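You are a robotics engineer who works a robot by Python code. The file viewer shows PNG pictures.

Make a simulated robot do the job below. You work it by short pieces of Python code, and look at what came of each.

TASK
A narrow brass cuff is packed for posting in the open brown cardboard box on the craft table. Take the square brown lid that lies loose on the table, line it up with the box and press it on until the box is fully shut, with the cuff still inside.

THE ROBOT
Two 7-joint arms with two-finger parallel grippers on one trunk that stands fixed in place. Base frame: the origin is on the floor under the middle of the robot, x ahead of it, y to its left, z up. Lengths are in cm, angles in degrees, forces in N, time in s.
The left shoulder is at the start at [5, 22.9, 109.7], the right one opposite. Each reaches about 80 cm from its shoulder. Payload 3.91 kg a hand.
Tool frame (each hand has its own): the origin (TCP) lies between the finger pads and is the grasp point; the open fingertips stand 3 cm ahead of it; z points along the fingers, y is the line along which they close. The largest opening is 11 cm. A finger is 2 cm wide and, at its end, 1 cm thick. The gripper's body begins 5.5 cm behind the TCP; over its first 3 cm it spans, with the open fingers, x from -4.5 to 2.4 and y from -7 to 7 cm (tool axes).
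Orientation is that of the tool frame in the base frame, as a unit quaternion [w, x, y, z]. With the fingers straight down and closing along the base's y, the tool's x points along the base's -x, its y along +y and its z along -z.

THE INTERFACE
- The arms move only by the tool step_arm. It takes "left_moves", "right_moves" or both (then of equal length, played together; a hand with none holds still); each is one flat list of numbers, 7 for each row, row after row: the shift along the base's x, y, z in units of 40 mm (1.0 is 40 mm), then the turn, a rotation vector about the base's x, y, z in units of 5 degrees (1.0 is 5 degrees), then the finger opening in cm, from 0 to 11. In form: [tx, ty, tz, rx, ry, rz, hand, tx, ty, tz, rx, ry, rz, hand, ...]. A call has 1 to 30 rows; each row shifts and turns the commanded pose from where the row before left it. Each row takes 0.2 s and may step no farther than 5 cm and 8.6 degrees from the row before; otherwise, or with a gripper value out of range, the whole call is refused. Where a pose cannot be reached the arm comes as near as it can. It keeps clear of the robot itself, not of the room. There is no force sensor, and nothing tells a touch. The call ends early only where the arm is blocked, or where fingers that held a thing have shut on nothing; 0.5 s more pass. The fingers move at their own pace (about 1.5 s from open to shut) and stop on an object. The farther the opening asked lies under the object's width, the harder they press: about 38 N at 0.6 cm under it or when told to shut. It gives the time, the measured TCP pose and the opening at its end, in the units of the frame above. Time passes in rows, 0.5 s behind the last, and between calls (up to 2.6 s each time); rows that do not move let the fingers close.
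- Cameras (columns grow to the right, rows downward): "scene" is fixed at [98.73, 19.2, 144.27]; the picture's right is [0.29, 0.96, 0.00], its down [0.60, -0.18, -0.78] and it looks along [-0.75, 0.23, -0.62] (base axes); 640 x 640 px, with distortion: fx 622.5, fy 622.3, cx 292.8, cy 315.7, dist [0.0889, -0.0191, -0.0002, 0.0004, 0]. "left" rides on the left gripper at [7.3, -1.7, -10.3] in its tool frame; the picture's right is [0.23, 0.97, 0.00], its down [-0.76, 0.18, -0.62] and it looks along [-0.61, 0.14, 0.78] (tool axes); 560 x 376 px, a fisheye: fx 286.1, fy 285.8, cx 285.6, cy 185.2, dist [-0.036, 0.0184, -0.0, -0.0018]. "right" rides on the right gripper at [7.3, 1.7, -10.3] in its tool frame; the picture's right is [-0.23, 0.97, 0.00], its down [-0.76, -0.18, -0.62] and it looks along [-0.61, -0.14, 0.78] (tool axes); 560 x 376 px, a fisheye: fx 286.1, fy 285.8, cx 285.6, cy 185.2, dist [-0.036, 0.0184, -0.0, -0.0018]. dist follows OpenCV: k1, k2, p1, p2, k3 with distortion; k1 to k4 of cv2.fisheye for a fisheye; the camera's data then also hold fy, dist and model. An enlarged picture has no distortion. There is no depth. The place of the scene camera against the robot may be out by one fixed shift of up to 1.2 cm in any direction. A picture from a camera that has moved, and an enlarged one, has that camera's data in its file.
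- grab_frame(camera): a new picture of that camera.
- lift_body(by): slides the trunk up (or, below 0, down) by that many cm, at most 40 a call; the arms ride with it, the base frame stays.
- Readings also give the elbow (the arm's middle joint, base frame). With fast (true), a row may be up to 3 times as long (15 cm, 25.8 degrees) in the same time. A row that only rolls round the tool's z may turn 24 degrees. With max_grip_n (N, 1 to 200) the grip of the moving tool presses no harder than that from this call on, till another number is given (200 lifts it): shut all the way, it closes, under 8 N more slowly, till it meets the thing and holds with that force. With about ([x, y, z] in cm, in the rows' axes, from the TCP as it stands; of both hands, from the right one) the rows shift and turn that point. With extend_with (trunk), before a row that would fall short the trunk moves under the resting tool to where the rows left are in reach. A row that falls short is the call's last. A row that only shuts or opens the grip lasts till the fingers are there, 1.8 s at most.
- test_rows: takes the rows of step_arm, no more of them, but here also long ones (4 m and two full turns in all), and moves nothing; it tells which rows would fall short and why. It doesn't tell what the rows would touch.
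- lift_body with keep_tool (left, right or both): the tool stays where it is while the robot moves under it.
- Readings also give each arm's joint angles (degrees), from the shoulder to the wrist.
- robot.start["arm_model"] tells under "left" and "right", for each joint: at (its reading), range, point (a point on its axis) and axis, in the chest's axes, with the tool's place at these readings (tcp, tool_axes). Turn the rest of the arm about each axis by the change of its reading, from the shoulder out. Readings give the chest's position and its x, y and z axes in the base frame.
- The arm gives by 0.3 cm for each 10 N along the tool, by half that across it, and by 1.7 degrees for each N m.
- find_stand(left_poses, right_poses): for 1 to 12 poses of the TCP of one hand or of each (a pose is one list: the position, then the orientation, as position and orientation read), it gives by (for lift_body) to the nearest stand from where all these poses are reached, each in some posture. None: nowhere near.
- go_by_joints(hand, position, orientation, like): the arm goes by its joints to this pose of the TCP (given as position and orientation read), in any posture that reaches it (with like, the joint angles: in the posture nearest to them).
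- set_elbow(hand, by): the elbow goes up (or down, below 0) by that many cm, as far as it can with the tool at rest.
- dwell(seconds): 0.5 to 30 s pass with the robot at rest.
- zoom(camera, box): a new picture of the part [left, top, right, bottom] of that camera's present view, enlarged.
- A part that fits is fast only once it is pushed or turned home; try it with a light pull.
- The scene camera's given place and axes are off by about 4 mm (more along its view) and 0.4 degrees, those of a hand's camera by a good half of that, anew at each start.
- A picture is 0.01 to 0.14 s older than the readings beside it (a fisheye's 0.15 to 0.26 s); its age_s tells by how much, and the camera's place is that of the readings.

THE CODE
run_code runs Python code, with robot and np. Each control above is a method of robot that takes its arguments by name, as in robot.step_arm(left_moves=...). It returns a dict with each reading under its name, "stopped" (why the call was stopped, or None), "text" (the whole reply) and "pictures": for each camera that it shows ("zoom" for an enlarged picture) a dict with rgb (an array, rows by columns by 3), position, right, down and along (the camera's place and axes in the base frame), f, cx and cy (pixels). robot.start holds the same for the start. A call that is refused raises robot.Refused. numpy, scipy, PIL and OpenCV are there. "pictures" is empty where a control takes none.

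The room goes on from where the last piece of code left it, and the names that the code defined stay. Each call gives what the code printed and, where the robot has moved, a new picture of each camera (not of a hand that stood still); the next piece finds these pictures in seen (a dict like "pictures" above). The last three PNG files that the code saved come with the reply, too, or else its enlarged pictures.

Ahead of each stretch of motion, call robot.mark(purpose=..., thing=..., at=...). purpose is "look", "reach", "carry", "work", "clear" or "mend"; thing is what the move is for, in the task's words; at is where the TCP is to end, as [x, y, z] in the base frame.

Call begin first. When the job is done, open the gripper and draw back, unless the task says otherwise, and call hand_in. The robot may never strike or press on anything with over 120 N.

Request:
begin()

```text
The code runs in /workdir/runs/start0.
clock: 0.0
left_position: [21.26, 28.15, 106.34]
left_orientation: [0.001, -0.001, 1.0, 0.0]
left_width: 10.99
left_joint angles: [16.7, 109.1, 21.8, 142.9, -47.6, 96.4, -123.6]
left_elbow: [3.53, 51.97, 120.66]
right_position: [34.65, 6.33, 100.96]
right_orientation: [-0.001, 0.0, 1.0, 0.001]
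right_width: 10.97
right_joint angles: [100.8, 4.6, -82.1, 98.4, -78.0, 96.9, -84.6]
right_elbow: [35.36, -23.46, 115.81]
trunk travel left (down, up): [-31.7, 18.6]
chest position: [0.01, -0.11, 109.51]
chest axes: [[1.0, 0.0, 0.0], [0.0, 1.0, 0.0], [0.0, 0.0, 1.0]]
at 0 s; pictures: scene, right, left
```

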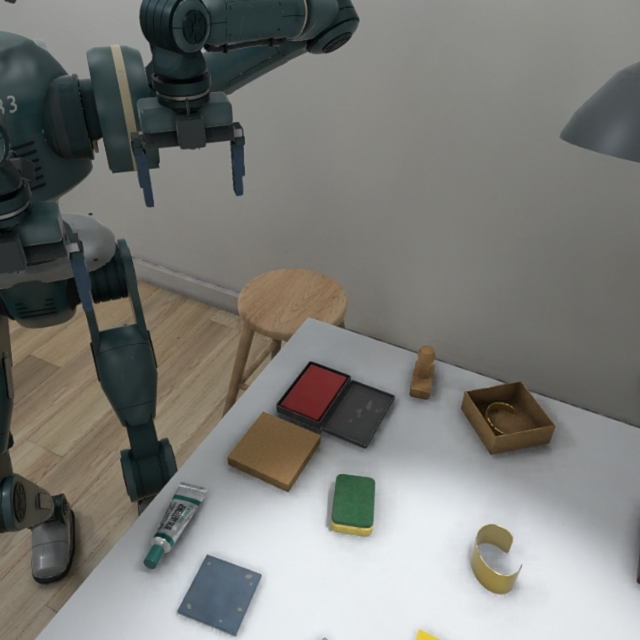

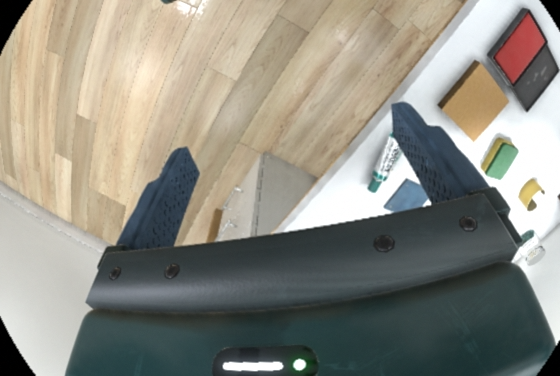

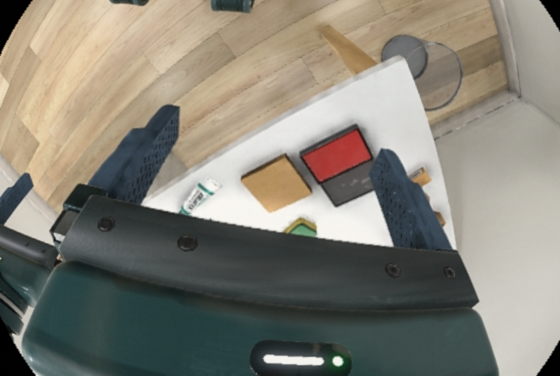

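```python
from PIL import Image
import cv2
print(robot.start.keys())
for k,v in robot.start['pictures'].items():
    print(k,{a:b for a,b in v.items() if a!='rgb'})
print(robot.start['arm_model'])
z1=robot.zoom(camera='scene',box=[215,395,335,515])
z2=robot.zoom(camera='scene',box=[450,360,570,480])
z3=robot.zoom(camera='left',box=[225,135,325,235])
for i,z in enumerate([z1,z2,z3]):
    p=z['pictures']['zoom']
    print(p['rgb'].shape,{a:b for a,b in p.items() if a!='rgb'})
    Image.fromarray(p['rgb']).save(f'z{i}.png')
```

```text
dict_keys(['stopped', 'text', 'clock', 'left_position', 'left_orientation', 'left_width', 'left_joint angles', 'left_elbow', 'right_position', 'right_orientation', 'right_width', 'right_joint angles', 'right_elbow', 'trunk travel left (down, up)', 'chest position', 'chest axes', 'pictures', 'arm_model'])
scene {'position': array([ 98.73,  19.2 , 144.27]), 'right': array([0.2891, 0.9573, 0.    ]), 'down': array([ 0.5982, -0.1807, -0.7807]), 'along': array([-0.7473,  0.2257, -0.6249]), 'f': 622.5, 'cx': 292.8, 'cy': 315.7, 'fy': 622.3, 'dist': array([ 0.0889, -0.0191, -0.0002,  0.0004,  0.    ]), 'model': 'radial', 'age_s': 0.102}
right {'position': array([ 27.32,   8.23, 111.03]), 'right': array([0.2273, 0.9739, 0.0013]), 'down': array([ 0.7623, -0.1787,  0.6221]), 'along': array([ 0.6061, -0.1404, -0.7829]), 'f': 286.1, 'cx': 285.6, 'cy': 185.2, 'fy': 285.8, 'dist': array([-0.036 ,  0.0184, -0.    , -0.0018]), 'model': 'fisheye', 'age_s': 0.2}
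left {'position': array([ 13.86,  26.43, 116.62]), 'right': array([-0.2285,  0.9735, -0.0015]), 'down': array([0.7605, 0.1794, 0.6241]), 'along': array([ 0.6079,  0.1414, -0.7813]), 'f': 286.1, 'cx': 285.6, 'cy': 185.2, 'fy': 285.8, 'dist': array([-0.036 ,  0.0184, -0.    , -0.0018]), 'model': 'fisheye', 'age_s': 0.186}
{'left': {'at': [16.68, 109.1, 21.81, 142.89, -47.63, 96.45, -123.57], 'range': [[-66.0, 170.0], [-23.0, 147.0], [-147.0, 147.0], [2.0, 144.0], [-164.0, 164.0], [-115.0, 115.0], [-172.0, 172.0]], 'point': [[5.0, 16.46, 0.0], [5.0, 22.9, 0.0], [4.13, 31.69, 2.91], [3.67, 51.95, 10.92], [10.1, 44.96, 13.35], [21.33, 28.09, 15.68], [21.34, 28.08, 10.18]], 'axis': [[0.0, -1.0, 0.0], [0.9579, 0.0, 0.287], [0.0939, -0.945, -0.3134], [0.6078, 0.3038, -0.7337], [-0.5507, 0.8269, -0.1138], [0.8323, 0.5544, 0.0004], [-0.0012, 0.001, 1.0]], 'slides': [False, False, False, False, False, False, False], 'tcp': [21.35, 28.07, -3.32], 'tool_axes': [[-1.0, -0.0017, -0.0012], [-0.0017, 1.0, -0.001], [0.0012, -0.001, -1.0]]}, 'right': {'at': [100.82, 4.58, -82.07, 98.44, -77.97, 96.92, -84.64], 'range': [[-66.0, 170.0], [-23.0, 147.0], [-147.0, 147.0], [2.0, 144.0], [-164.0, 164.0], [-115.0, 115.0], [-172.0, 172.0]], 'point': [[5.0, -16.46, 0.0], [5.0, -22.9, 0.0], [14.11, -23.64, 1.74], [35.46, -23.4, 6.1], [36.52, -13.78, 7.68], [34.64, 6.38, 10.16], [34.64, 6.38, 4.66]], 'axis': [[0.0, -1.0, 0.0], [0.1877, 0.0, -0.9822], [0.9791, -0.0799, 0.1871], [-0.1967, -0.1376, 0.9708], [-0.0923, 0.9883, 0.1214], [-0.9957, -0.093, -0.0002], [0.0001, 0.0008, -1.0]], 'slides': [False, False, False, False, False, False, False], 'tcp': [34.64, 6.39, -8.84], 'tool_axes': [[-1.0, 0.0004, -0.0001], [0.0004, 1.0, 0.0008], [0.0001, 0.0008, -1.0]]}}
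(640, 640, 3) {'position': array([ 98.73,  19.2 , 144.27]), 'right': array([0.2891, 0.9573, 0.    ]), 'down': array([ 0.5982, -0.1807, -0.7807]), 'along': array([-0.7473,  0.2257, -0.6249]), 'f': 3329.3, 'cx': 414.8, 'cy': -420.2, 'age_s': 0.102}
(640, 640, 3) {'position': array([ 98.73,  19.2 , 144.27]), 'right': array([0.2891, 0.9573, 0.    ]), 'down': array([ 0.5982, -0.1807, -0.7807]), 'along': array([-0.7473,  0.2257, -0.6249]), 'f': 3350.7, 'cx': -831.7, 'cy': -235.0, 'age_s': 0.102}
(560, 560, 3) {'position': array([ 13.86,  26.43, 116.62]), 'right': array([-0.2285,  0.9735, -0.0015]), 'down': array([0.7605, 0.1794, 0.6241]), 'along': array([ 0.6079,  0.1414, -0.7813]), 'f': 1555.4, 'cx': 340.2, 'cy': 280.9, 'age_s': 0.186}
at 0 s; pictures: z0.png, z1.png, z2.png
```

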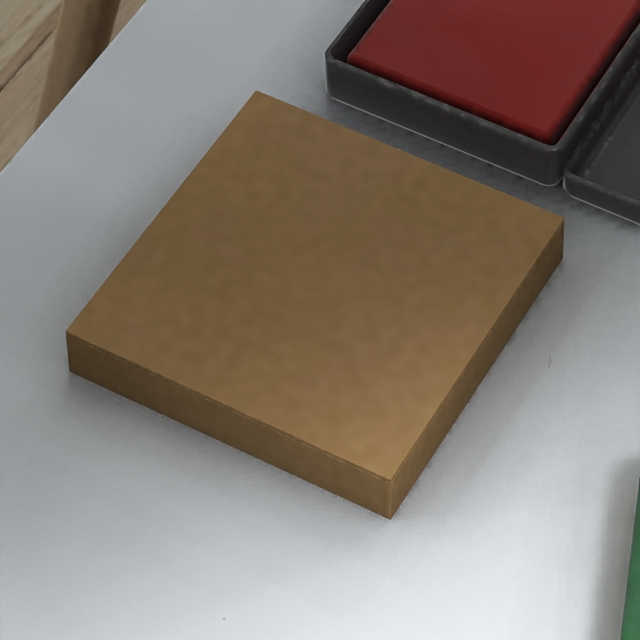

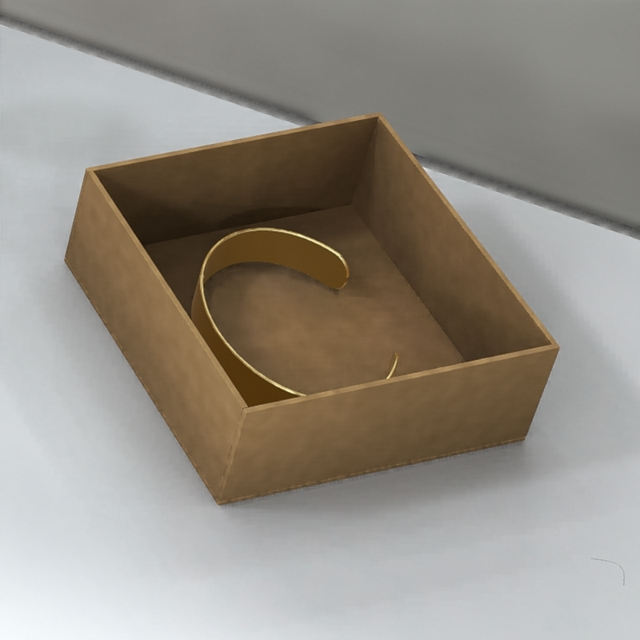

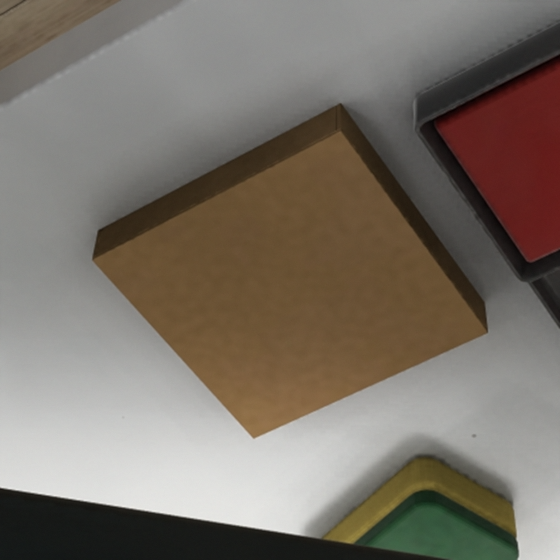

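```python
z4=robot.zoom(camera='right',box=[425,50,525,150])
Image.fromarray(z4['pictures']['zoom']['rgb']).save('z3.png')
P1,P2,P3,P4=[z['pictures']['zoom'] for z in (z1,z2,z3,z4)]
def ray(p,uv):
    u,v=uv
    if p.get('model')=='fisheye':
        K=np.array([[p['f'],0,p['cx']],[0,p['fy'],p['cy']],[0,0,1]])
        x,y=cv2.fisheye.undistortPoints(np.array([[[u,v]]],float),K,np.array(p['dist']))[0,0]
    elif p.get('model')=='radial':
        K=np.array([[p['f'],0,p['cx']],[0,p['fy'],p['cy']],[0,0,1]])
        x,y=cv2.undistortPoints(np.array([[[u,v]]],float),K,np.array(p['dist']))[0,0]
    else:
        x=(u-p['cx'])/p['f'];y=(v-p['cy'])/p.get('fy',p['f'])
    d=x*np.array(p['right'])+y*np.array(p['down'])+np.array(p['along'])
    return np.array(p['position'],float),d/np.linalg.norm(d)
def tri(rs):
    A=np.zeros((3,3));b=np.zeros(3)
    for o,d in rs:
        M=np.eye(3)-np.outer(d,d);A+=M;b+=M@o
    X=np.linalg.solve(A,b)
    return X,[np.linalg.norm(np.cross(X-o,d)) for o,d in rs]
def onz(p,uv,z):
    o,d=ray(p,uv);return o+d*(z-o[2])/d[2]
def proj(p,X):
    X=np.atleast_2d(X)-p['position']
    c=np.stack([X@p['right'],X@p['down'],X@p['along']],1)
    if p.get('model')=='fisheye':
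        K=np.array([[p['f'],0,p['cx']],[0,p['fy'],p['cy']],[0,0,1]])
        return cv2.fisheye.projectPoints(c[None],np.zeros(3),np.zeros(3),K,np.array(p['dist']))[0][0]
    if p.get('model')=='radial':
        K=np.array([[p['f'],0,p['cx']],[0,p['fy'],p['cy']],[0,0,1]])
        return cv2.projectPoints(c,np.zeros(3),np.zeros(3),K,np.array(p['dist']))[0][:,0]
    return np.stack([p['f']*c[:,0]/c[:,2]+p['cx'],p['f']*c[:,1]/c[:,2]+p['cy']],1)
np.set_printoptions(precision=2,suppress=True)
ls=[(66,331),(256,91),(564,217),(391,480)]
ll=[(93,260),(340,131),(488,332),(254,438)]
C=[]
for a,b in zip(ls,ll):
    X,e=tri([ray(P1,a),ray(P3,b)]);print(X,e);C.append(X)
C=np.array(C);print([np.linalg.norm(C[i]-C[i-1]) for i in range(4)])
print(tri([ray(P1,(70,372)),ray(P3,(99,231))]))
print(tri([ray(P1,(563,257)),ray(P3,(484,302))]))
```

```text
[45.23 25.95 77.6 ] [np.float64(0.29649582681326603), np.float64(0.29649582681327274)]
[38.77 32.52 77.5 ] [np.float64(0.32488847146420463), np.float64(0.3248884714642099)]
[45.35 39.07 77.5 ] [np.float64(0.2967833652760139), np.float64(0.29678336527599825)]
[51.86 32.47 77.55] [np.float64(0.292888762162595), np.float64(0.2928887621625978)]
[np.float64(9.297662149341619), np.float64(9.222747346219677), np.float64(9.28573457166682), np.float64(9.270192179536554)]
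(array([45.26, 25.94, 76.02]), [np.float64(0.2914255212504939), np.float64(0.29142552125049476)])
(array([45.36, 39.07, 75.92]), [np.float64(0.3127577596353562), np.float64(0.31275775963535735)])
at 0 s; pictures: z3.png
```

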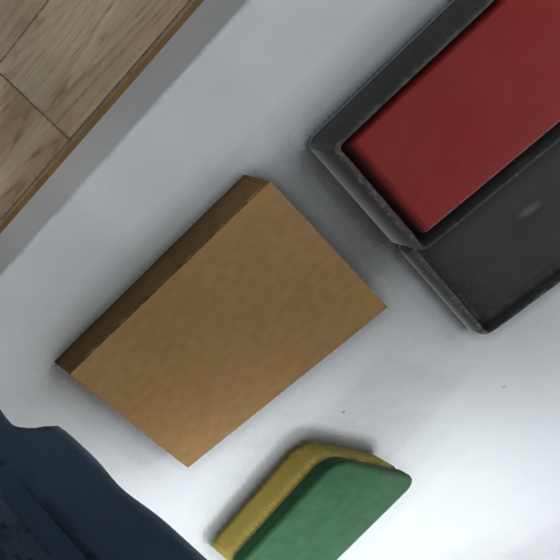

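```python
lr=[(71,373),(270,181),(387,306),(188,466)]
for a,b,c in zip(ls,ll,lr):
    print('LR',*tri([ray(P3,b),ray(P4,c)]),'| SR',*tri([ray(P1,a),ray(P4,c)]))
    print('   all',*tri([ray(P1,a),ray(P3,b),ray(P4,c)]))
# box
bt=[(87,168),(381,114),(559,347),(244,408)]
bb=[(65,261),None,(524,440),(220,504)]
for zt in (75.5,76):
    B=[onz(P2,b,zt) for b in bb if b]
    print(zt,B,np.linalg.norm(B[0]-B[2]),np.linalg.norm(B[1]-B[2]))
    for h in (3,3.3,3.6):
        T=np.array([onz(P2,b,zt+h) for b in bt]);print(h,T,[np.linalg.norm(T[i]-T[i-1]) for i in range(4)])
print('ink',[onz(P1,u,76) for u in [(328,98),(556,186),(570,198)]])
print('lid',[onz(P1,u,76) for u in [(70,372),(391,518),(563,257)]])
```

```text
LR [44.19 25.71 78.98] [np.float64(0.08504752895394176), np.float64(0.0850475289539508)] | SR [45.08 26.4  77.5 ] [np.float64(0.15837005660272993), np.float64(0.15837005660273185)]
   all [45.09 26.11 77.69] [np.float64(0.23032304124314945), np.float64(0.4537616506289584), np.float64(0.3669543083776061)]
LR [37.95 32.03 78.85] [np.float64(0.0859905841467111), np.float64(0.08599058414671444)] | SR [38.54 33.   77.41] [np.float64(0.14467368963728894), np.float64(0.14467368963730945)]
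   all [38.6  32.65 77.62] [np.float64(0.2684537543459653), np.float64(0.47169103892983466), np.float64(0.36257111201574205)]
LR [44.22 38.34 78.9 ] [np.float64(0.05324548937405952), np.float64(0.05324548937406006)] | SR [45.07 39.57 77.42] [np.float64(0.17451996299435837), np.float64(0.17451996299435885)]
   all [45.15 39.2  77.6 ] [np.float64(0.23993323648660655), np.float64(0.47103291670414776), np.float64(0.40690577935650335)]
LR [50.43 31.97 79.02] [np.float64(0.04414219000561071), np.float64(0.04414219000560157)] | SR [51.64 32.97 77.43] [np.float64(0.18903908159440214), np.float64(0.1890390815943949)]
   all [51.66 32.64 77.62] [np.float64(0.22525737304647142), np.float64(0.48068274981436515), np.float64(0.42317762950147375)]
75.5 [array([44.73, 61.47, 75.5 ]), array([53.91, 69.9 , 75.5 ]), array([53.47, 61.16, 75.5 ])] 8.737703213362732 8.750663804805336
3 [[44.19 61.88 78.5 ]
 [44.68 70.73 78.5 ]
 [53.46 70.37 78.5 ]
 [52.91 61.51 78.5 ]] [np.float64(8.732274591033487), np.float64(8.867868758858425), np.float64(8.791564001079086), np.float64(8.875424510921611)]
3.3 [[44.44 61.68 78.8 ]
 [44.93 70.5  78.8 ]
 [53.67 70.13 78.8 ]
 [53.12 61.31 78.8 ]] [np.float64(8.692443628933587), np.float64(8.827419304279472), np.float64(8.751462599219208), np.float64(8.834940591911773)]
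3.6 [[44.69 61.49 79.1 ]
 [45.17 70.26 79.1 ]
 [53.88 69.9  79.1 ]
 [53.33 61.12 79.1 ]] [np.float64(8.652612666833694), np.float64(8.786969849700519), np.float64(8.711361197359343), np.float64(8.794456672901937)]
76 [array([45.13, 61.16, 76.  ]), array([54.23, 69.53, 76.  ]), array([53.8 , 60.85, 76.  ])] 8.674174761905968 8.687041121914497
3 [[44.6  61.55 79.  ]
 [45.09 70.34 79.  ]
 [53.81 69.98 79.  ]
 [53.26 61.19 79.  ]] [np.float64(8.665889654200342), np.float64(8.800453001226847), np.float64(8.724728331312626), np.float64(8.80795131257188)]
3.3 [[44.85 61.36 79.3 ]
 [45.34 70.11 79.3 ]
 [54.02 69.74 79.3 ]
 [53.47 60.99 79.3 ]] [np.float64(8.626058692100449), np.float64(8.760003546647894), np.float64(8.684626929452754), np.float64(8.76746739356206)]
3.6 [[45.1  61.17 79.6 ]
 [45.58 69.87 79.6 ]
 [54.22 69.51 79.6 ]
 [53.68 60.8  79.6 ]] [np.float64(8.586227730000555), np.float64(8.719554092068925), np.float64(8.644525527592897), np.float64(8.726983474552222)]
ink [array([38.21, 34.99, 76.  ]), array([43.  , 39.97, 76.  ]), array([43.51, 40.2 , 76.  ])]
lid [array([45.26, 26.24, 76.  ]), array([51.8 , 32.77, 76.  ]), array([45.35, 39.37, 76.  ])]
at 0 s; pictures: none, as the robot has not moved
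```

```python
S=robot.start['pictures']['scene']
for u in [(310,318),(640,428),(42,640),(638,550),(420,560),(350,510),(495,570)]:
    print(u,onz(S,u,76.3))
for u in [(562,137),(600,152),(639,160),(639,65)]:
    o,d=ray(S,u);print(u,[o+d*t for t in (30,40,50,60,70)])
a=robot.zoom(camera='scene',box=[400,0,640,240])
b=robot.zoom(camera='scene',box=[340,340,640,640])
c=robot.zoom(camera='left',box=[330,0,560,330])
for i,z in enumerate([a,b,c]):
    Image.fromarray(z['pictures']['zoom']['rgb']).save(f'z{i}.png')
```

```text
(310, 318) [18.92 46.43 76.3 ]
(640, 428) [55.45 82.84 76.3 ]
(42, 640) [61.5   3.24 76.3 ]
(638, 550) [70.73 69.52 76.3 ]
(420, 560) [65.13 44.75 76.3 ]
(350, 510) [56.7  39.35 76.3 ]
(495, 570) [68.54 52.39 76.3 ]
(562, 137) [array([ 77.52,  37.43, 133.42]), array([ 70.44,  43.5 , 129.8 ]), array([ 63.37,  49.58, 126.19]), array([ 56.3 ,  55.65, 122.57]), array([ 49.23,  61.73, 118.95])]
(600, 152) [array([ 78.67,  38.5 , 133.09]), array([ 71.98,  44.93, 129.36]), array([ 65.3 ,  51.37, 125.63]), array([ 58.61,  57.8 , 121.9 ]), array([ 51.92,  64.23, 118.17])]
(639, 160) [array([ 79.72,  39.51, 133.04]), array([ 73.38,  46.28, 129.29]), array([ 67.04,  53.04, 125.55]), array([ 60.71,  59.81, 121.8 ]), array([ 54.37,  66.58, 118.06])]
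(639, 65) [array([ 78.11,  39.45, 136.23]), array([ 71.23,  46.2 , 133.55]), array([ 64.36,  52.95, 130.88]), array([ 57.48,  59.7 , 128.2 ]), array([ 50.61,  66.45, 125.52])]
at 0 s; pictures: z0.png, z1.png, z2.png
```

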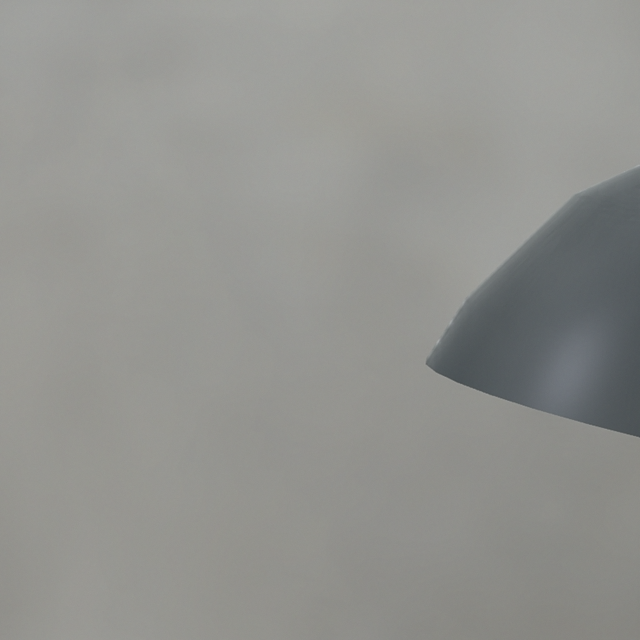

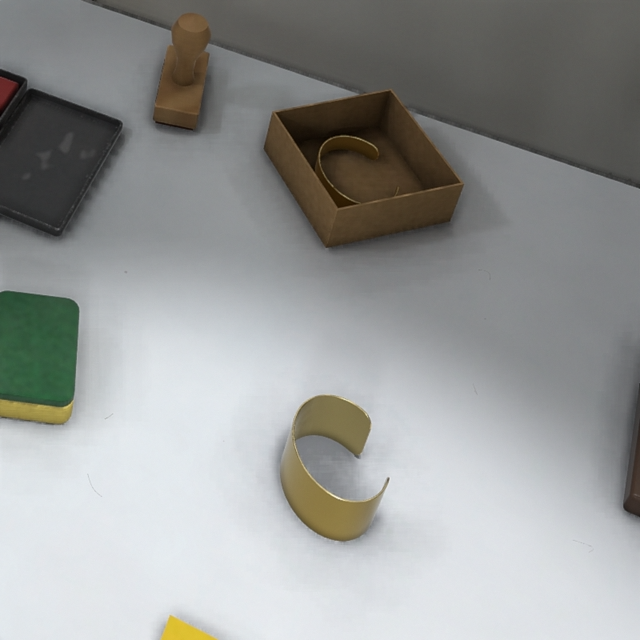

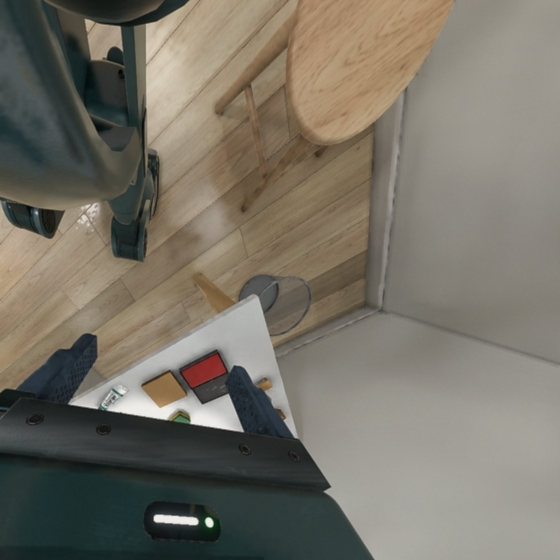

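```python
from scipy.spatial.transform import Rotation as Rot
def q2R(q): return Rot.from_quat([q[1],q[2],q[3],q[0]])
def R2q(R):
    q=R.as_quat();return [float(q[3]),float(q[0]),float(q[1]),float(q[2])]
R0=q2R([0,0,1,0])
def ori(yaw,tilt): return Rot.from_euler('z',yaw,degrees=True)*Rot.from_euler('y',-tilt,degrees=True)*R0
print(ori(0,22).as_matrix())
for t in (0,15,22):
    r=robot.find_stand(left_poses=[[44.5,33,79.5]+R2q(ori(-45,t)),[48.5,65.5,81.5]+R2q(ori(-2.7,t)),[48.5,65.5,86]+R2q(ori(-2.7,t))])
    print(t,r['text'])
Pc=c['pictures']['zoom']
print('wall',onz(Pc,(370,308),0),onz(Pc,(280,350),0),onz(Pc,(375,130),0))
Pb=b['pictures']['zoom']
print('stamp',onz(Pb,(155,124),76.3),onz(Pb,(197,130),76.3),[onz(Pb,(191,14),z) for z in (81,82,83,84)])
a=robot.zoom(camera='scene',box=[120,90,260,230])
b2=robot.zoom(camera='scene',box=[20,210,140,330])
Pa=a['pictures']['zoom'];Pb2=b2['pictures']['zoom']
Image.fromarray(Pa['rgb']).save('z0.png');Image.fromarray(Pb2['rgb']).save('z1.png')
pl=np.array(robot.start['left_position']);Rl=q2R(robot.start['left_orientation'])
print(proj(Pa,[pl+Rl.apply([0,s*5.5,3]) for s in (-1,1)]))
pr=np.array(robot.start['right_position']);Rr=q2R(robot.start['right_orientation'])
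print(proj(Pb2,[pr+Rr.apply([0,s*5.5,3]) for s in (-1,1)]))
```

```text
[[-0.93  0.    0.37]
 [ 0.    1.    0.  ]
 [-0.37  0.   -0.93]]
0 by: None
15 by: -10.0
22 by: -10.0
wall [ 15.42 150.55   0.  ] [ 52.32 114.22   0.  ] [-37.43  94.9    0.  ]
stamp [41.1  54.94 76.3 ] [42.46 57.45 76.3 ] [array([36.07, 59.47, 81.  ]), array([37.06, 58.83, 82.  ]), array([38.05, 58.19, 83.  ]), array([39.04, 57.56, 84.  ])]
[[139.85 519.05]
 [506.41 467.63]]
[[-212.1   616.26]
 [ 310.9   525.35]]
at 0 s; pictures: scene, z0.png, z1.png
```

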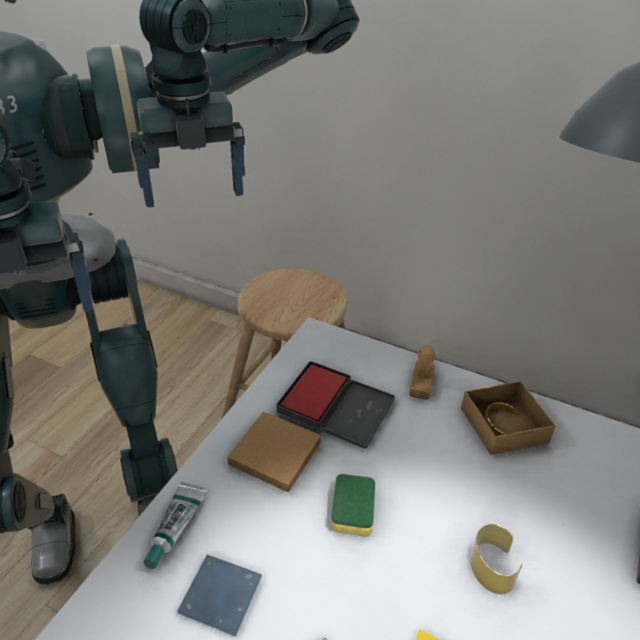

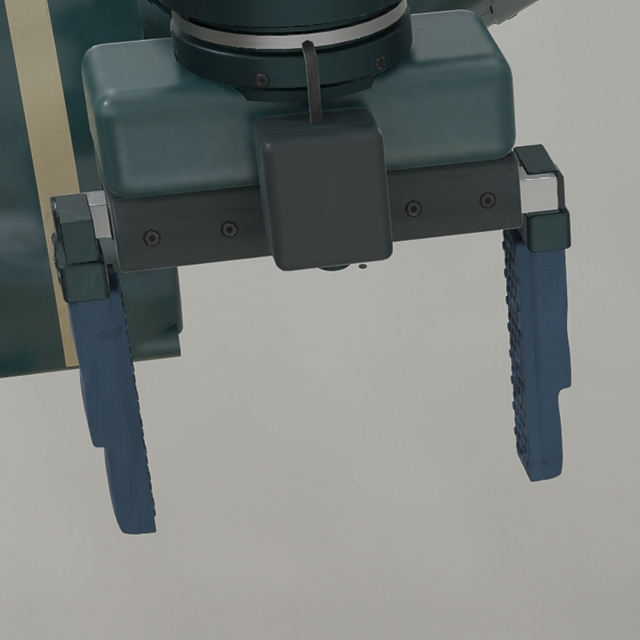

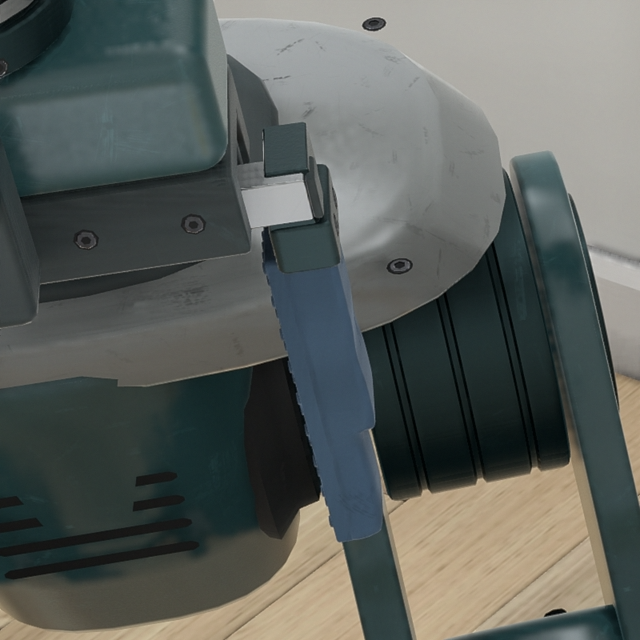

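```python
def seg(p0,Ra,p1,Rb,w,n=1):
    d=(np.array(p1)-np.array(p0))/4/n
    r=(Rb*Ra.inv()).as_rotvec(degrees=True)/5/n
    return [float(x) for x in list(d)+list(r)+[w]]*n
for t in (20,25,30,35):
    off=2.2*np.sin(np.radians(t))
    W=[(pl,Rl),([44,33.3,88],ori(-45,t)),([44,33.3,79.5],ori(-45,t)),([44,33.3,90],ori(-45,t)),([49.3-off,65.2,88],ori(-2.7,t)),([49.3-off,65.2,81],ori(-2.7,t))]
    rows=[]
    for i in range(len(W)-1): rows+=seg(*W[i],*W[i+1],11,3)
    r=robot.test_rows(left_moves=rows);print(t,r['text'],'\n')
```

```text
20 left hand would fall short: row 3, 4, 5, 6, 7, 8, 9, 10, 11, 12, 13, 14, 15 (row 3: joint 7 at its end (1 is at the shoulder); short by 7.4 cm and 12.0 degrees; another posture of the arm reaches the last pose; with extend_with the robot looks for a place from which the rows are in reach) 

25 left hand would fall short: row 3, 4, 5, 6, 7, 8, 9, 10, 11, 12, 13, 14, 15 (row 3: joint 7 at its end (1 is at the shoulder); short by 7.9 cm and 14.0 degrees; another posture of the arm reaches the last pose; with extend_with the robot looks for a place from which the rows are in reach) 

30 left hand would fall short: row 3, 4, 5, 6, 7, 8, 9, 10, 11, 12, 13, 14, 15 (row 3: joint 7 at its end (1 is at the shoulder); short by 8.3 cm and 15.0 degrees; another posture of the arm reaches the last pose; with extend_with the robot looks for a place from which the rows are in reach) 

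35 left hand would fall short: row 3, 4, 5, 6, 7, 8, 9, 10, 11, 12, 13, 14, 15 (row 3: joint 7 at its end (1 is at the shoulder); short by 8.7 cm and 17.0 degrees; another posture of the arm reaches the last pose; with extend_with the robot looks for a place from which the rows are in reach)
at 0 s; pictures: scene
```

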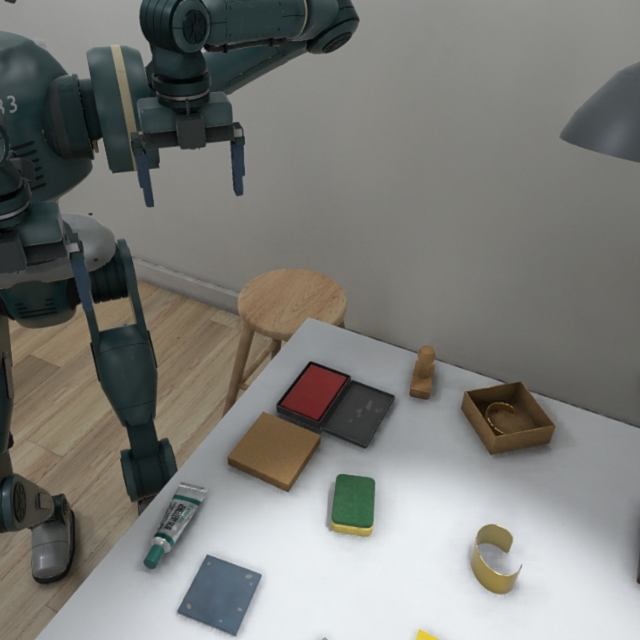

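```python
from scipy.optimize import least_squares
AM=robot.start['arm_model']['left']
at=np.array(AM['at']);rng=np.array(AM['range']);pts=np.array(AM['point']);axs=np.array(AM['axis']);axs/=np.linalg.norm(axs,axis=1)[:,None]
chest=np.array(robot.start['chest position'])
Rt0=Rot.from_matrix(np.array(AM['tool_axes']).T)
def fk(q,dz=0):
    R=np.eye(3);t=np.zeros(3);P=[]
    for i in range(7):
        P.append(R@pts[i]+t)
        Ri=Rot.from_rotvec(axs[i]*np.radians(q[i]-at[i])).as_matrix()
        t=t+R@(pts[i]-Ri@pts[i]);R=R@Ri
    o=chest+[0,0,dz]
    return R@np.array(AM['tcp'])+t+o,Rot.from_matrix(R)*Rt0,np.array(P)+o
def ik(p,R,q0,dz=0,w=0.002):
    def f(q):
        a,b,_=fk(q,dz);return np.r_[a-p,(b*R.inv()).as_rotvec(degrees=True)*0.5,w*(q-q0)]
    r=least_squares(f,np.clip(q0,rng[:,0]+4.1,rng[:,1]-4.1),bounds=(rng[:,0]+4,rng[:,1]-4))
    return r.x,np.linalg.norm(r.fun[:6])
rs=np.random.RandomState(0)
def explore(p,R,dz=0,n=8):
    out=[]
    for k in range(n):
        q0=at if k==0 else rng[:,0]+rs.rand(7)*(rng[:,1]-rng[:,0])
        q,e=ik(np.array(p),R,q0,dz)
        if e<0.1: print('   ',k,q.round(0),'elbow',fk(q,dz)[2][3].round(0))
for name,p,R in [('A grasp',[44,33.3,79.5],ori(-45,25)),('A place',[48.4,65.2,81],ori(-2.7,25)),('B grasp',[45.5,32,79.5],ori(-45,-25)),('B place',[49.3,64.4,81],ori(-92.7,-25)),('C grasp',[45.5,32,79.5],ori(135,25)),('C place',[49.3,64.4,81],ori(87.3,25))]:
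    print(name);explore(p,R)
```

```text
A grasp
    0 [ -50.  143.   -4.  108. -149.  -11. -108.] elbow [ 25.  42. 124.]
    2 [  82.   77. -105.  108.  -92.   45.  164.] elbow [ 14.  53. 108.]
    6 [ 17.  66. -26. 108.  75. -67. -20.] elbow [11. 51. 97.]
A place
    2 [ 55.  28.  63.  52. -15. -90. -67.] elbow [27. 39. 95.]
    5 [ 72.  74. -90.  52. -69.  52. 147.] elbow [ 15.  52. 106.]
    6 [ 32.  61. -10.  52.  69. -72. -33.] elbow [15. 50. 98.]
B grasp
    5 [  63.   44.  -72.   84.   68. -111.   -8.] elbow [26. 43. 99.]
    6 [  63.   44.  -72.   84.   68. -111.   -8.] elbow [26. 43. 99.]
B place
    3 [  44.   48.  -15.   53.   22.  -88. -112.] elbow [21. 46. 96.]
    6 [101.  23. 143.  53.  17.  37.  48.] elbow [ 33.  36. 113.]
    7 [  91.   60. -120.   53.   82.  -64.  -93.] elbow [ 22.  49. 109.]
C grasp
    1 [  88.   44. -110.   84.  -91.   93.   -4.] elbow [ 29.  43. 108.]
    2 [ 106.   33. -143.   84.  -70.   75.   -7.] elbow [ 31.  39. 115.]
    6 [ 106.   33. -143.   84.  -70.   75.   -7.] elbow [ 31.  39. 115.]
C place
    0 [  50.   56.  -36.   53. -142.   84. -105.] elbow [20. 48. 99.]
    1 [ 63.  61. -67.  53.  55. -77.  82.] elbow [ 20.  49. 103.]
    3 [ 101.   56. -143.   53.   96.  -57.   87.] elbow [ 23.  48. 112.]
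    6 [ 43.  41.   0.  53.   8. -90.  61.] elbow [22. 43. 94.]
    7 [  44.   47.  -13.   53. -160.   88. -113.] elbow [21. 45. 95.]
at 0 s; pictures: none, as the robot has not moved
```

```python
def prof(n,a=3):
    v=np.array([min(1,(i+1)/(a+0.0),(n-i)/(a+0.0)) for i in range(n)]);return np.cumsum(v)/v.sum()
def rows_from(poses,p0,Ra):
    rows=[];p0=np.array(p0,float)
    for p,R,w in poses:
        rows+=seg(p0,Ra,p,R,w);p0=np.array(p,float);Ra=R
    return rows
for t in (18,22,26):
    off=2.2*np.sin(np.radians(t))
    pre=np.array([45.5,31.8,87.5])
    poses=[(pl+(pre-pl)*s,ori(135*s,t*s),11) for s in np.linspace(0,1,11)[1:]]
    poses+=[([45.5,31.8,79.5],ori(135,t),11),([45.5,31.8,88],ori(135,t),11)]
    a_=np.array([45.5,31.8,88]);b_=np.array([49.3,65.4-off,88])
    poses+=[(a_+(b_-a_)*s,ori(135-47.7*s,t),11) for s in np.linspace(0,1,7)[1:]]
    poses+=[([49.3,65.4-off,80],ori(87.3,t),11)]
    r=robot.test_rows(left_moves=rows_from(poses,pl,Rl));print(t,r['text'],'\n')
    print(ik(np.array([49.3,65.4-off,80]),ori(87.3,t),np.array([63,61,-67,53,-125,77,-98.])))
```

```text
18 left hand would fall short: row 11, 19 (row 11: joint 1, 2 at its end (1 is at the shoulder); short by 1.1 cm and 0.0 degrees; another posture of the arm reaches the last pose; with extend_with the robot looks for a place from which the rows are in reach) 

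(array([  63.6 ,   58.72,  -64.25,   44.07, -118.71,   76.73, -106.46]), np.float64(0.00041644167567901613))
22 left hand would fall short: row 11, 19 (row 11: joint 1, 2 at its end (1 is at the shoulder); short by 3.0 cm and 0.0 degrees; another posture of the arm reaches the last pose; with extend_with the robot looks for a place from which the rows are in reach) 

(array([  62.82,   59.94,  -65.84,   48.62, -121.9 ,   76.07, -101.81]), np.float64(0.00017807536161587316))
26 left hand would fall short: row 11, 12, 19 (row 11: joint 1, 2 at its end (1 is at the shoulder); short by 5.0 cm and 0.0 degrees; another posture of the arm reaches the last pose; with extend_with the robot looks for a place from which the rows are in reach) 

(array([  62.19,   60.75,  -67.31,   52.38, -125.47,   75.75,  -97.46]), np.float64(1.8387702006493116e-05))
at 0 s; pictures: scene
```

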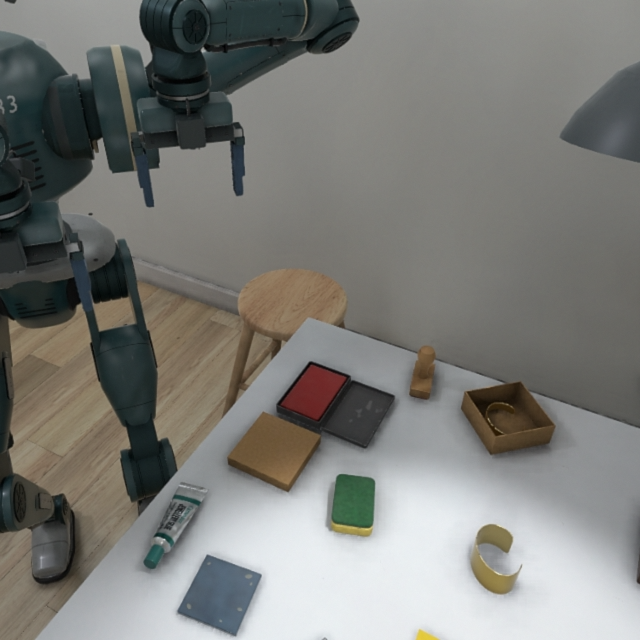

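```python
for dz in (10,13):
  for t in (16,20):
    off=2.2*np.sin(np.radians(t))
    pre=np.array([45.5,31.8,87.5+dz])
    poses=[(pl+(pre-pl)*s,ori(135*s,t*s),11) for s in np.linspace(0,1,11)[1:]]
    poses+=[([45.5,31.8,78.5+dz],ori(135,t),11),([45.5,31.8,88+dz],ori(135,t),11)]
    a_=np.array([45.5,31.8,88+dz]);b_=np.array([49.6,65.8-off,88+dz])
    poses+=[(a_+(b_-a_)*s,ori(135-47.7*s,t),11) for s in np.linspace(0,1,7)[1:]]
    poses+=[([49.6,65.8-off,79+dz],ori(87.3,t),11)]
    r=robot.test_rows(left_moves=rows_from(poses,pl,Rl));print(dz,t,r['text'],'\n')
    print(ik(np.array([49.6,65.8-off,80]),ori(87.3,t),np.array([63,61,-67,53,-125,77,-98.]),-dz))
```

```text
10 16 every row is in reach 

(array([  75.43,   60.62,  -62.92,   45.05, -120.13,   89.23, -111.18]), np.float64(0.0005215731889570168))
10 20 every row is in reach 

(array([  74.2 ,   62.11,  -63.88,   50.13, -122.5 ,   88.51, -107.39]), np.float64(0.00029551347777801665))
13 16 every row is in reach 

(array([  79.31,   60.57,  -62.87,   44.97, -121.39,   92.76, -112.3 ]), np.float64(0.000577799284464305))
13 20 every row is in reach 

(array([  77.94,   62.11,  -63.62,   50.17, -123.59,   92.09, -108.74]), np.float64(0.00035235462792476794))
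at 0 s; pictures: scene
```

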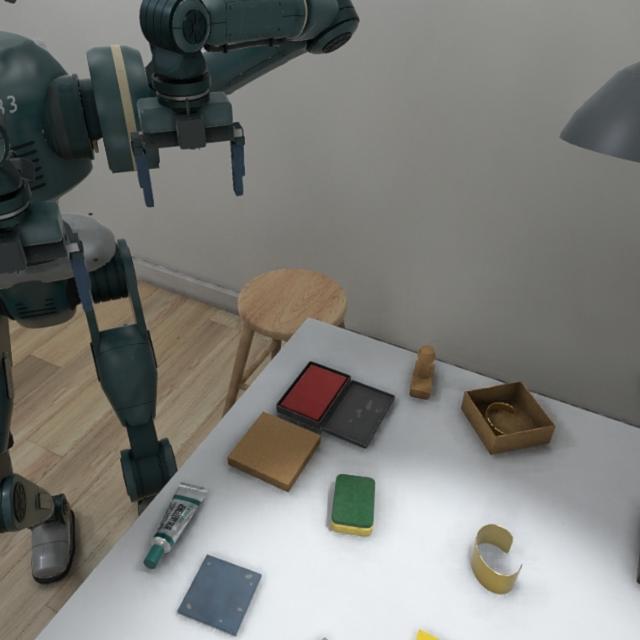

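```python
TILT=16
pre=np.array([45.6,31.6,86.5])
robot.mark(purpose='reach',thing='square brown lid',at=[float(x) for x in pre])
r=robot.lift_body(by=-10);print(r['text'])
p0=np.array(r['left_position']);Ra=q2R(r['left_orientation'])
poses=[(p0+(pre-p0)*s,ori(135*s,TILT*s),11) for s in prof(19)]
rows=rows_from(poses,p0,Ra)
t=robot.test_rows(left_moves=rows);print(t['text'])
if 'every row' in t['text']:
    r=robot.step_arm(left_moves=rows);print(r['text']);r_pre=r
```

```text
clock: 1.8
left_position: [21.3, 28.14, 96.41]
left_orientation: [0.001, -0.001, 1.0, 0.0]
left_width: 10.99
left_joint angles: [16.7, 109.0, 21.8, 142.9, -47.7, 96.5, -123.5]
left_elbow: [3.74, 52.07, 110.45]
right_position: [34.63, 6.4, 90.89]
right_orientation: [-0.001, 0.0, 1.0, 0.002]
right_width: 10.97
right_joint angles: [100.9, 4.6, -82.1, 98.5, -78.0, 96.9, -84.6]
right_elbow: [35.67, -23.63, 105.89]
trunk travel left (down, up): [-21.7, 28.6]
chest position: [0.03, -0.03, 99.75]
chest axes: [[1.0, 0.0, 0.0], [0.0, 1.0, 0.0], [0.0, 0.0, 1.0]]
every row is in reach
clock: 6.1
left_position: [45.65, 31.4, 86.5]
left_orientation: [-0.054, 0.915, -0.378, -0.128]
left_width: 10.99
left_joint angles: [-48.1, 141.3, 36.2, 93.2, -60.8, 83.0, -11.6]
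left_elbow: [24.48, 41.27, 115.29]
right_position: [34.57, 6.46, 90.88]
right_orientation: [-0.001, 0.0, 1.0, 0.001]
right_width: 10.97
right_joint angles: [100.8, 4.6, -82.1, 98.5, -78.0, 96.9, -84.6]
right_elbow: [35.52, -23.57, 105.68]
left joints allow a turn about the tool's z of: [160.0, -180.0]
trunk travel left (down, up): [-21.7, 28.6]
chest position: [-0.01, -0.11, 99.72]
chest axes: [[1.0, 0.0, 0.0], [0.0, 1.0, 0.0001], [0.0, -0.0001, 1.0]]
at 6 s; pictures: scene, right, left
```

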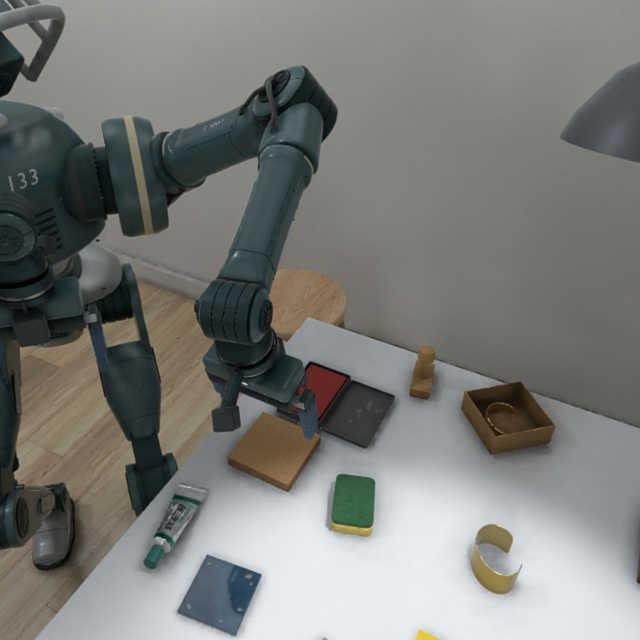

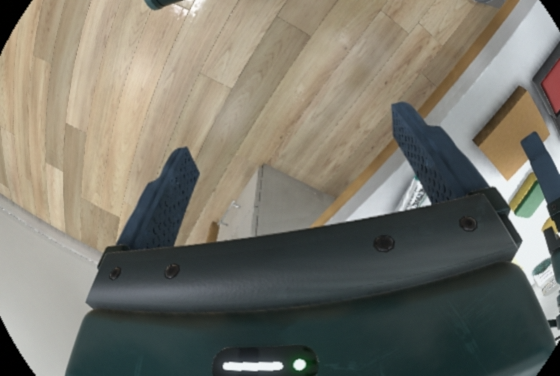

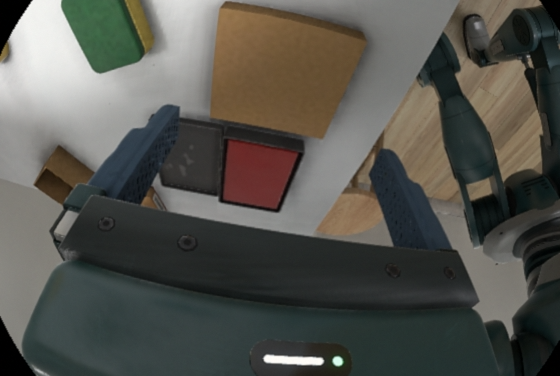

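```python
def Z(cam,box,name=None):
    p=robot.zoom(camera=cam,box=[int(x) for x in box])['pictures']['zoom']
    if name: Image.fromarray(p['rgb']).save(name)
    return p
L1=seen['left']
P5=Z('left',[200,0,380,160],'z0.png')
P6=Z('left',[20,130,110,220],'z1.png')
P7=Z('scene',[205,365,335,495],'z2.png')
for p in (P5,P6):print(p['rgb'].shape,{a:b for a,b in p.items() if a!='rgb'})
```

```text
(560, 560, 3) {'position': array([53.69, 25.59, 94.41]), 'right': array([-0.53, -0.84, -0.06]), 'down': array([-0.52,  0.27,  0.81]), 'along': array([-0.66,  0.47, -0.58]), 'f': 715.3, 'cx': 264.9, 'cy': 601.1, 'age_s': 0.178}
(560, 560, 3) {'position': array([53.69, 25.59, 94.41]), 'right': array([-0.53, -0.84, -0.06]), 'down': array([-0.52,  0.27,  0.81]), 'along': array([-0.66,  0.47, -0.58]), 'f': 796.6, 'cx': 1129.8, 'cy': 324.2, 'age_s': 0.178}
at 6 s; pictures: z0.png, z1.png, z2.png
```

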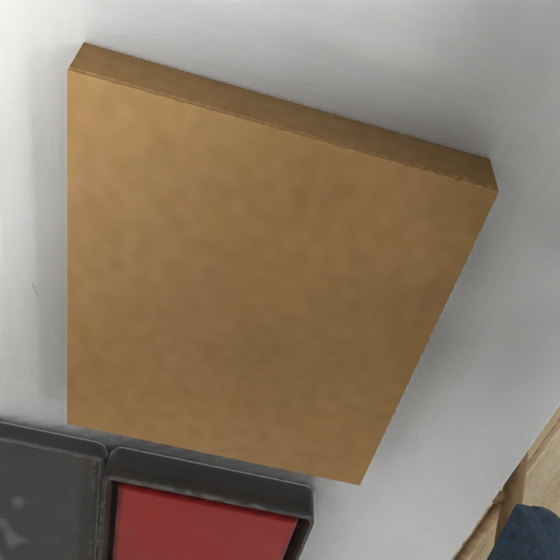

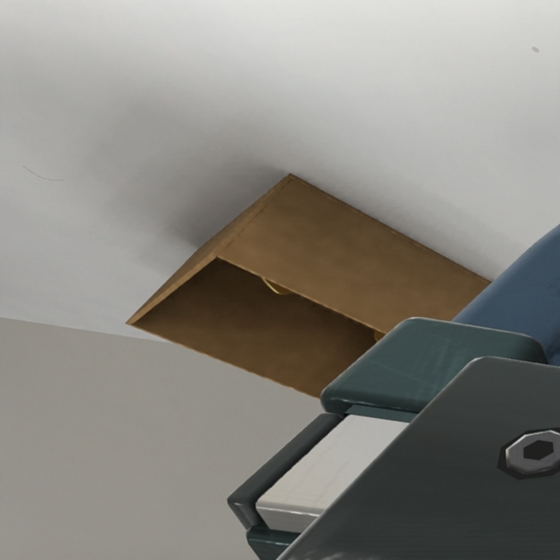

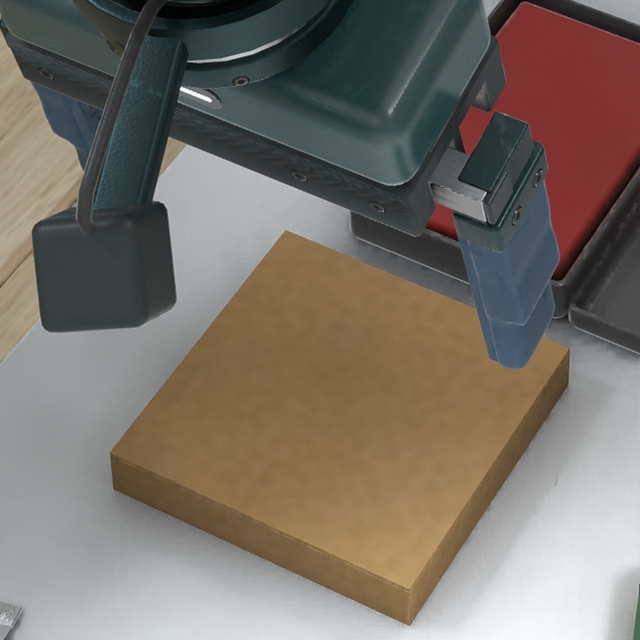

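```python
def adj(p,e):
    # e: shift (cam axes) + rotvec deg (cam axes)
    M=np.array([p['right'],p['down'],p['along']]).T
    M2=M@Rot.from_rotvec(e[3:6],degrees=True).as_matrix()
    q={k:v for k,v in p.items()}
    q['position']=p['position']+M@e[:3];q['right'],q['down'],q['along']=M2.T
    return q
SG=np.array([(-1,-1),(-1,1),(1,1),(1,-1)])
def sq(cx,cy,yaw,s,z):
    c,sn=np.cos(np.radians(yaw)),np.sin(np.radians(yaw))
    return np.array([[cx+(c*a-sn*b)*s/2,cy+(sn*a+c*b)*s/2,z] for a,b in SG])
# lid yaw 45: corner0=(0,-), 1=(-,0), 2=(0,+), 3=(+,0)
OBS=[]
def add(p,cam,view,obj,d):
    for i,uv in d.items(): OBS.append((p,cam,view,obj,i,np.array(uv,float)))
add(P1,'S',None,'lt',dict(enumerate(ls)));add(P1,'S',None,'lb',{0:(70,372),3:(391,518),2:(563,257)})
add(P3,'L',0,'lt',dict(enumerate(ll)));add(P3,'L',0,'lb',{0:(99,231),1:(341,103),2:(484,302)})
add(P4,'R',None,'lt',dict(enumerate(lr)));add(P4,'R',None,'lb',{0:(53,362),1:(245,176)})
add(P5,'L',1,'lt',{3:(68,68),0:(498,191),1:(360,485),2:(67,424)});add(P5,'L',1,'lb',{3:(84,42),0:(490,157)})
add(P2,'S',None,'bt',dict(enumerate(bt)));add(P2,'S',None,'bb',{0:(65,261),2:(524,440),3:(220,504)})
add(P6,'L',1,'bt',{3:(216,255),2:(125,323)});add(P6,'L',1,'bb',{3:(290,173)})
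NV=6
def unpack(x):
    return dict(S=x[0:6],L=x[6:12],R=x[12:18],lid=x[18:23],box=x[23:28],zt=x[28],V=x[29:29+6*NV].reshape(NV,6))
def camof(u,p,cam,view):
    q=adj(p,u[cam])
    return adj(q,u['V'][view]) if view is not None else q
def res(x,show=False):
    u=unpack(x);l=u['lid'];b=u['box'];zt=u['zt']
    O=dict(lt=sq(*l[:4],zt+l[4]),lb=sq(*l[:4],zt),bt=sq(*b[:4],zt+b[4]),bb=sq(*b[:4],zt))
    r=[]
    for p,cam,view,obj,i,uv in OBS:
        e=proj(camof(u,p,cam,view),O[obj][i])[0]-uv;r+=list(e/0.8)
        if show:print(cam,view,obj,i,e)
    r+=list(u['S']/[.7,.7,.8,.3,.3,.3])+list(u['L']/[.15,.15,.2,.2,.2,.2])+list(u['R']/[.15,.15,.2,.2,.2,.2])+list((u['V']/[.05,.05,.05,.1,.1,.1]).ravel())
    return np.array(r)
x0=np.r_[np.zeros(18),45,32.5,45,9.2,1.6,49,65,-2.7,8.7,3.5,76.3,np.zeros(6*NV)]
def solve(x0,show=False):
    s=least_squares(res,x0);u=unpack(s.x);sd=unpack(np.sqrt(np.diag(np.linalg.inv(s.jac.T@s.jac))))
    res(s.x,show)
    for k in ('S','L','R','lid','box','zt'):print(k,u[k],'+-',sd[k])
    print('cost',s.cost);return s.x,u
X,U=solve(x0,True)
```

```text
S None lt 0 [-0.22  0.34]
S None lt 1 [-0.02  0.1 ]
S None lt 2 [0.57 0.72]
S None lt 3 [-0.12 -1.27]
S None lb 0 [-0.24 -0.65]
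S None lb 3 [0.16 0.73]
S None lb 2 [-0.08  0.65]
L 0 lt 0 [-0.27  0.17]
L 0 lt 1 [0.69 0.24]
L 0 lt 2 [-0.09 -0.23]
L 0 lt 3 [ 0.26 -0.14]
L 0 lb 0 [-0.45 -0.16]
L 0 lb 1 [-0.44  0.32]
L 0 lb 2 [ 0.39 -0.15]
R None lt 0 [-0.57  0.51]
R None lt 1 [0.33 0.37]
R None lt 2 [-0.07  0.77]
R None lt 3 [-0.09  0.79]
R None lb 0 [ 1.48 -0.86]
R None lb 1 [-1.11 -1.38]
L 1 lt 3 [-0.65  1.34]
L 1 lt 0 [ 0.9  -0.98]
L 1 lt 1 [ 0.06 -0.7 ]
L 1 lt 2 [ 0.5  -0.86]
L 1 lb 3 [-0.42 -0.16]
L 1 lb 0 [-0.01  1.09]
S None bt 0 [ 0.62 -0.14]
S None bt 1 [-0.16 -0.56]
S None bt 2 [-0.29 -0.48]
S None bt 3 [1.51 1.91]
S None bb 0 [ 0.74 -0.65]
S None bb 2 [-0.3  -0.15]
S None bb 3 [-2.13 -0.59]
L 1 bt 3 [-1.49 -1.46]
L 1 bt 2 [-0.08  0.31]
L 1 bb 3 [1.49 0.86]
S [ 0.01  0.85  0.7   0.67 -0.3  -0.23] +- [0.22 0.2  0.33 0.11 0.14 0.1 ]
L [ 0.14  0.12  0.15 -0.04  0.18  0.1 ] +- [0.08 0.12 0.11 0.11 0.12 0.11]
R [-0.12  0.07  0.07 -0.16 -0.21  0.14] +- [0.11 0.12 0.13 0.14 0.14 0.14]
lid [45.09 32.53 44.95  9.18  1.54] +- [0.07 0.07 0.13 0.04 0.02]
box [49.14 64.76 -2.54  8.64  3.53] +- [0.11 0.16 0.15 0.04 0.02]
zt 76.37736573426585 +- 0.17269969843175176
cost 40.08902773026917
at 6 s; pictures: none, as the robot has not moved
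```

```python
def cur(r): return np.array(r['left_position']),q2R(r['left_orientation'])
p0,Ra=cur(r_pre)
print((Ra*ori(135,TILT).inv()).as_rotvec(degrees=True),U['V'][:2])
G=np.array([45.60,32.02,79.85]);RG=ori(134.95,TILT)
poses=[(p0+(G-p0)*s,RG,11) for s in prof(4,2)]
a_=G+[0,0,7];b_=np.array([49.1,64.04,86])
poses+=[(a_,RG,11)]+[(a_+(b_-a_)*s,ori(135-47.5*s,TILT),11) for s in np.linspace(0,1,11)[1:]]+[(b_-[0,0,3],ori(87.5,TILT),11),(b_-[0,0,6],ori(87.5,TILT),11)]
print(robot.test_rows(left_moves=rows_from(poses,p0,Ra))['text'])
```

```text
[ 0.07 -0.1   0.09] [[ 0.01  0.01 -0.01 -0.02  0.03 -0.03]
 [ 0.   -0.    0.01  0.01  0.01  0.05]]
every row is in reach
at 6 s; pictures: scene
```

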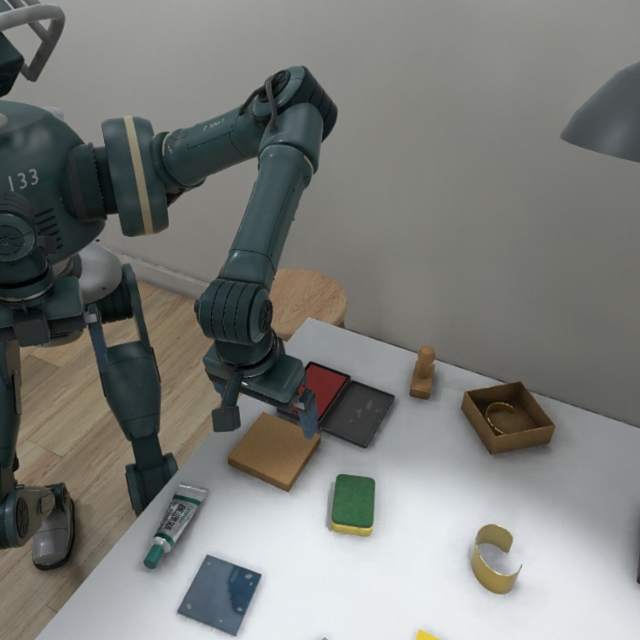

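```python
robot.mark(purpose='reach',thing='square brown lid',at=[float(x) for x in G])
poses=[(p0+(G-p0)*s,RG,11) for s in prof(6,3)]
r=robot.step_arm(left_moves=rows_from(poses,p0,Ra));print(r['text']);r_g=r
P8=Z('left',[130,30,430,270],'z0.png')
P9=Z('scene',[235,395,345,505],'z1.png')
P10=Z('right',[455,70,560,200],'z2.png')
l=U['lid']
print(proj(adj(P8,U['L']),sq(*l[:4],U['zt']+l[4])),proj(adj(P8,U['L']),sq(*l[:4],U['zt'])))
```

```text
clock: 7.5
left_position: [45.67, 32.27, 79.99]
left_orientation: [-0.054, 0.915, -0.379, -0.128]
left_width: 10.99
left_joint angles: [-54.8, 141.3, 33.5, 93.8, -64.4, 74.9, -10.4]
left_elbow: [26.2, 41.42, 112.92]
right_position: [34.58, 6.47, 90.88]
right_orientation: [-0.001, 0.0, 1.0, 0.001]
right_width: 10.97
right_joint angles: [100.8, 4.6, -82.1, 98.5, -78.0, 96.9, -84.6]
right_elbow: [35.52, -23.57, 105.68]
left joints allow a turn about the tool's z of: [160.0, -180.0]
trunk travel left (down, up): [-21.7, 28.6]
chest position: [-0.01, -0.1, 99.72]
chest axes: [[1.0, 0.0, 0.0], [0.0, 1.0, 0.0], [0.0, 0.0, 1.0]]
[[492.41 213.73]
 [367.64 385.73]
 [155.61 348.5 ]
 [139.54 125.63]] [[480.73 181.03]
 [366.17 357.37]
 [164.63 319.92]
 [156.05  96.29]]
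at 8 s; pictures: scene, left, z0.png, z1.png, z2.png
```

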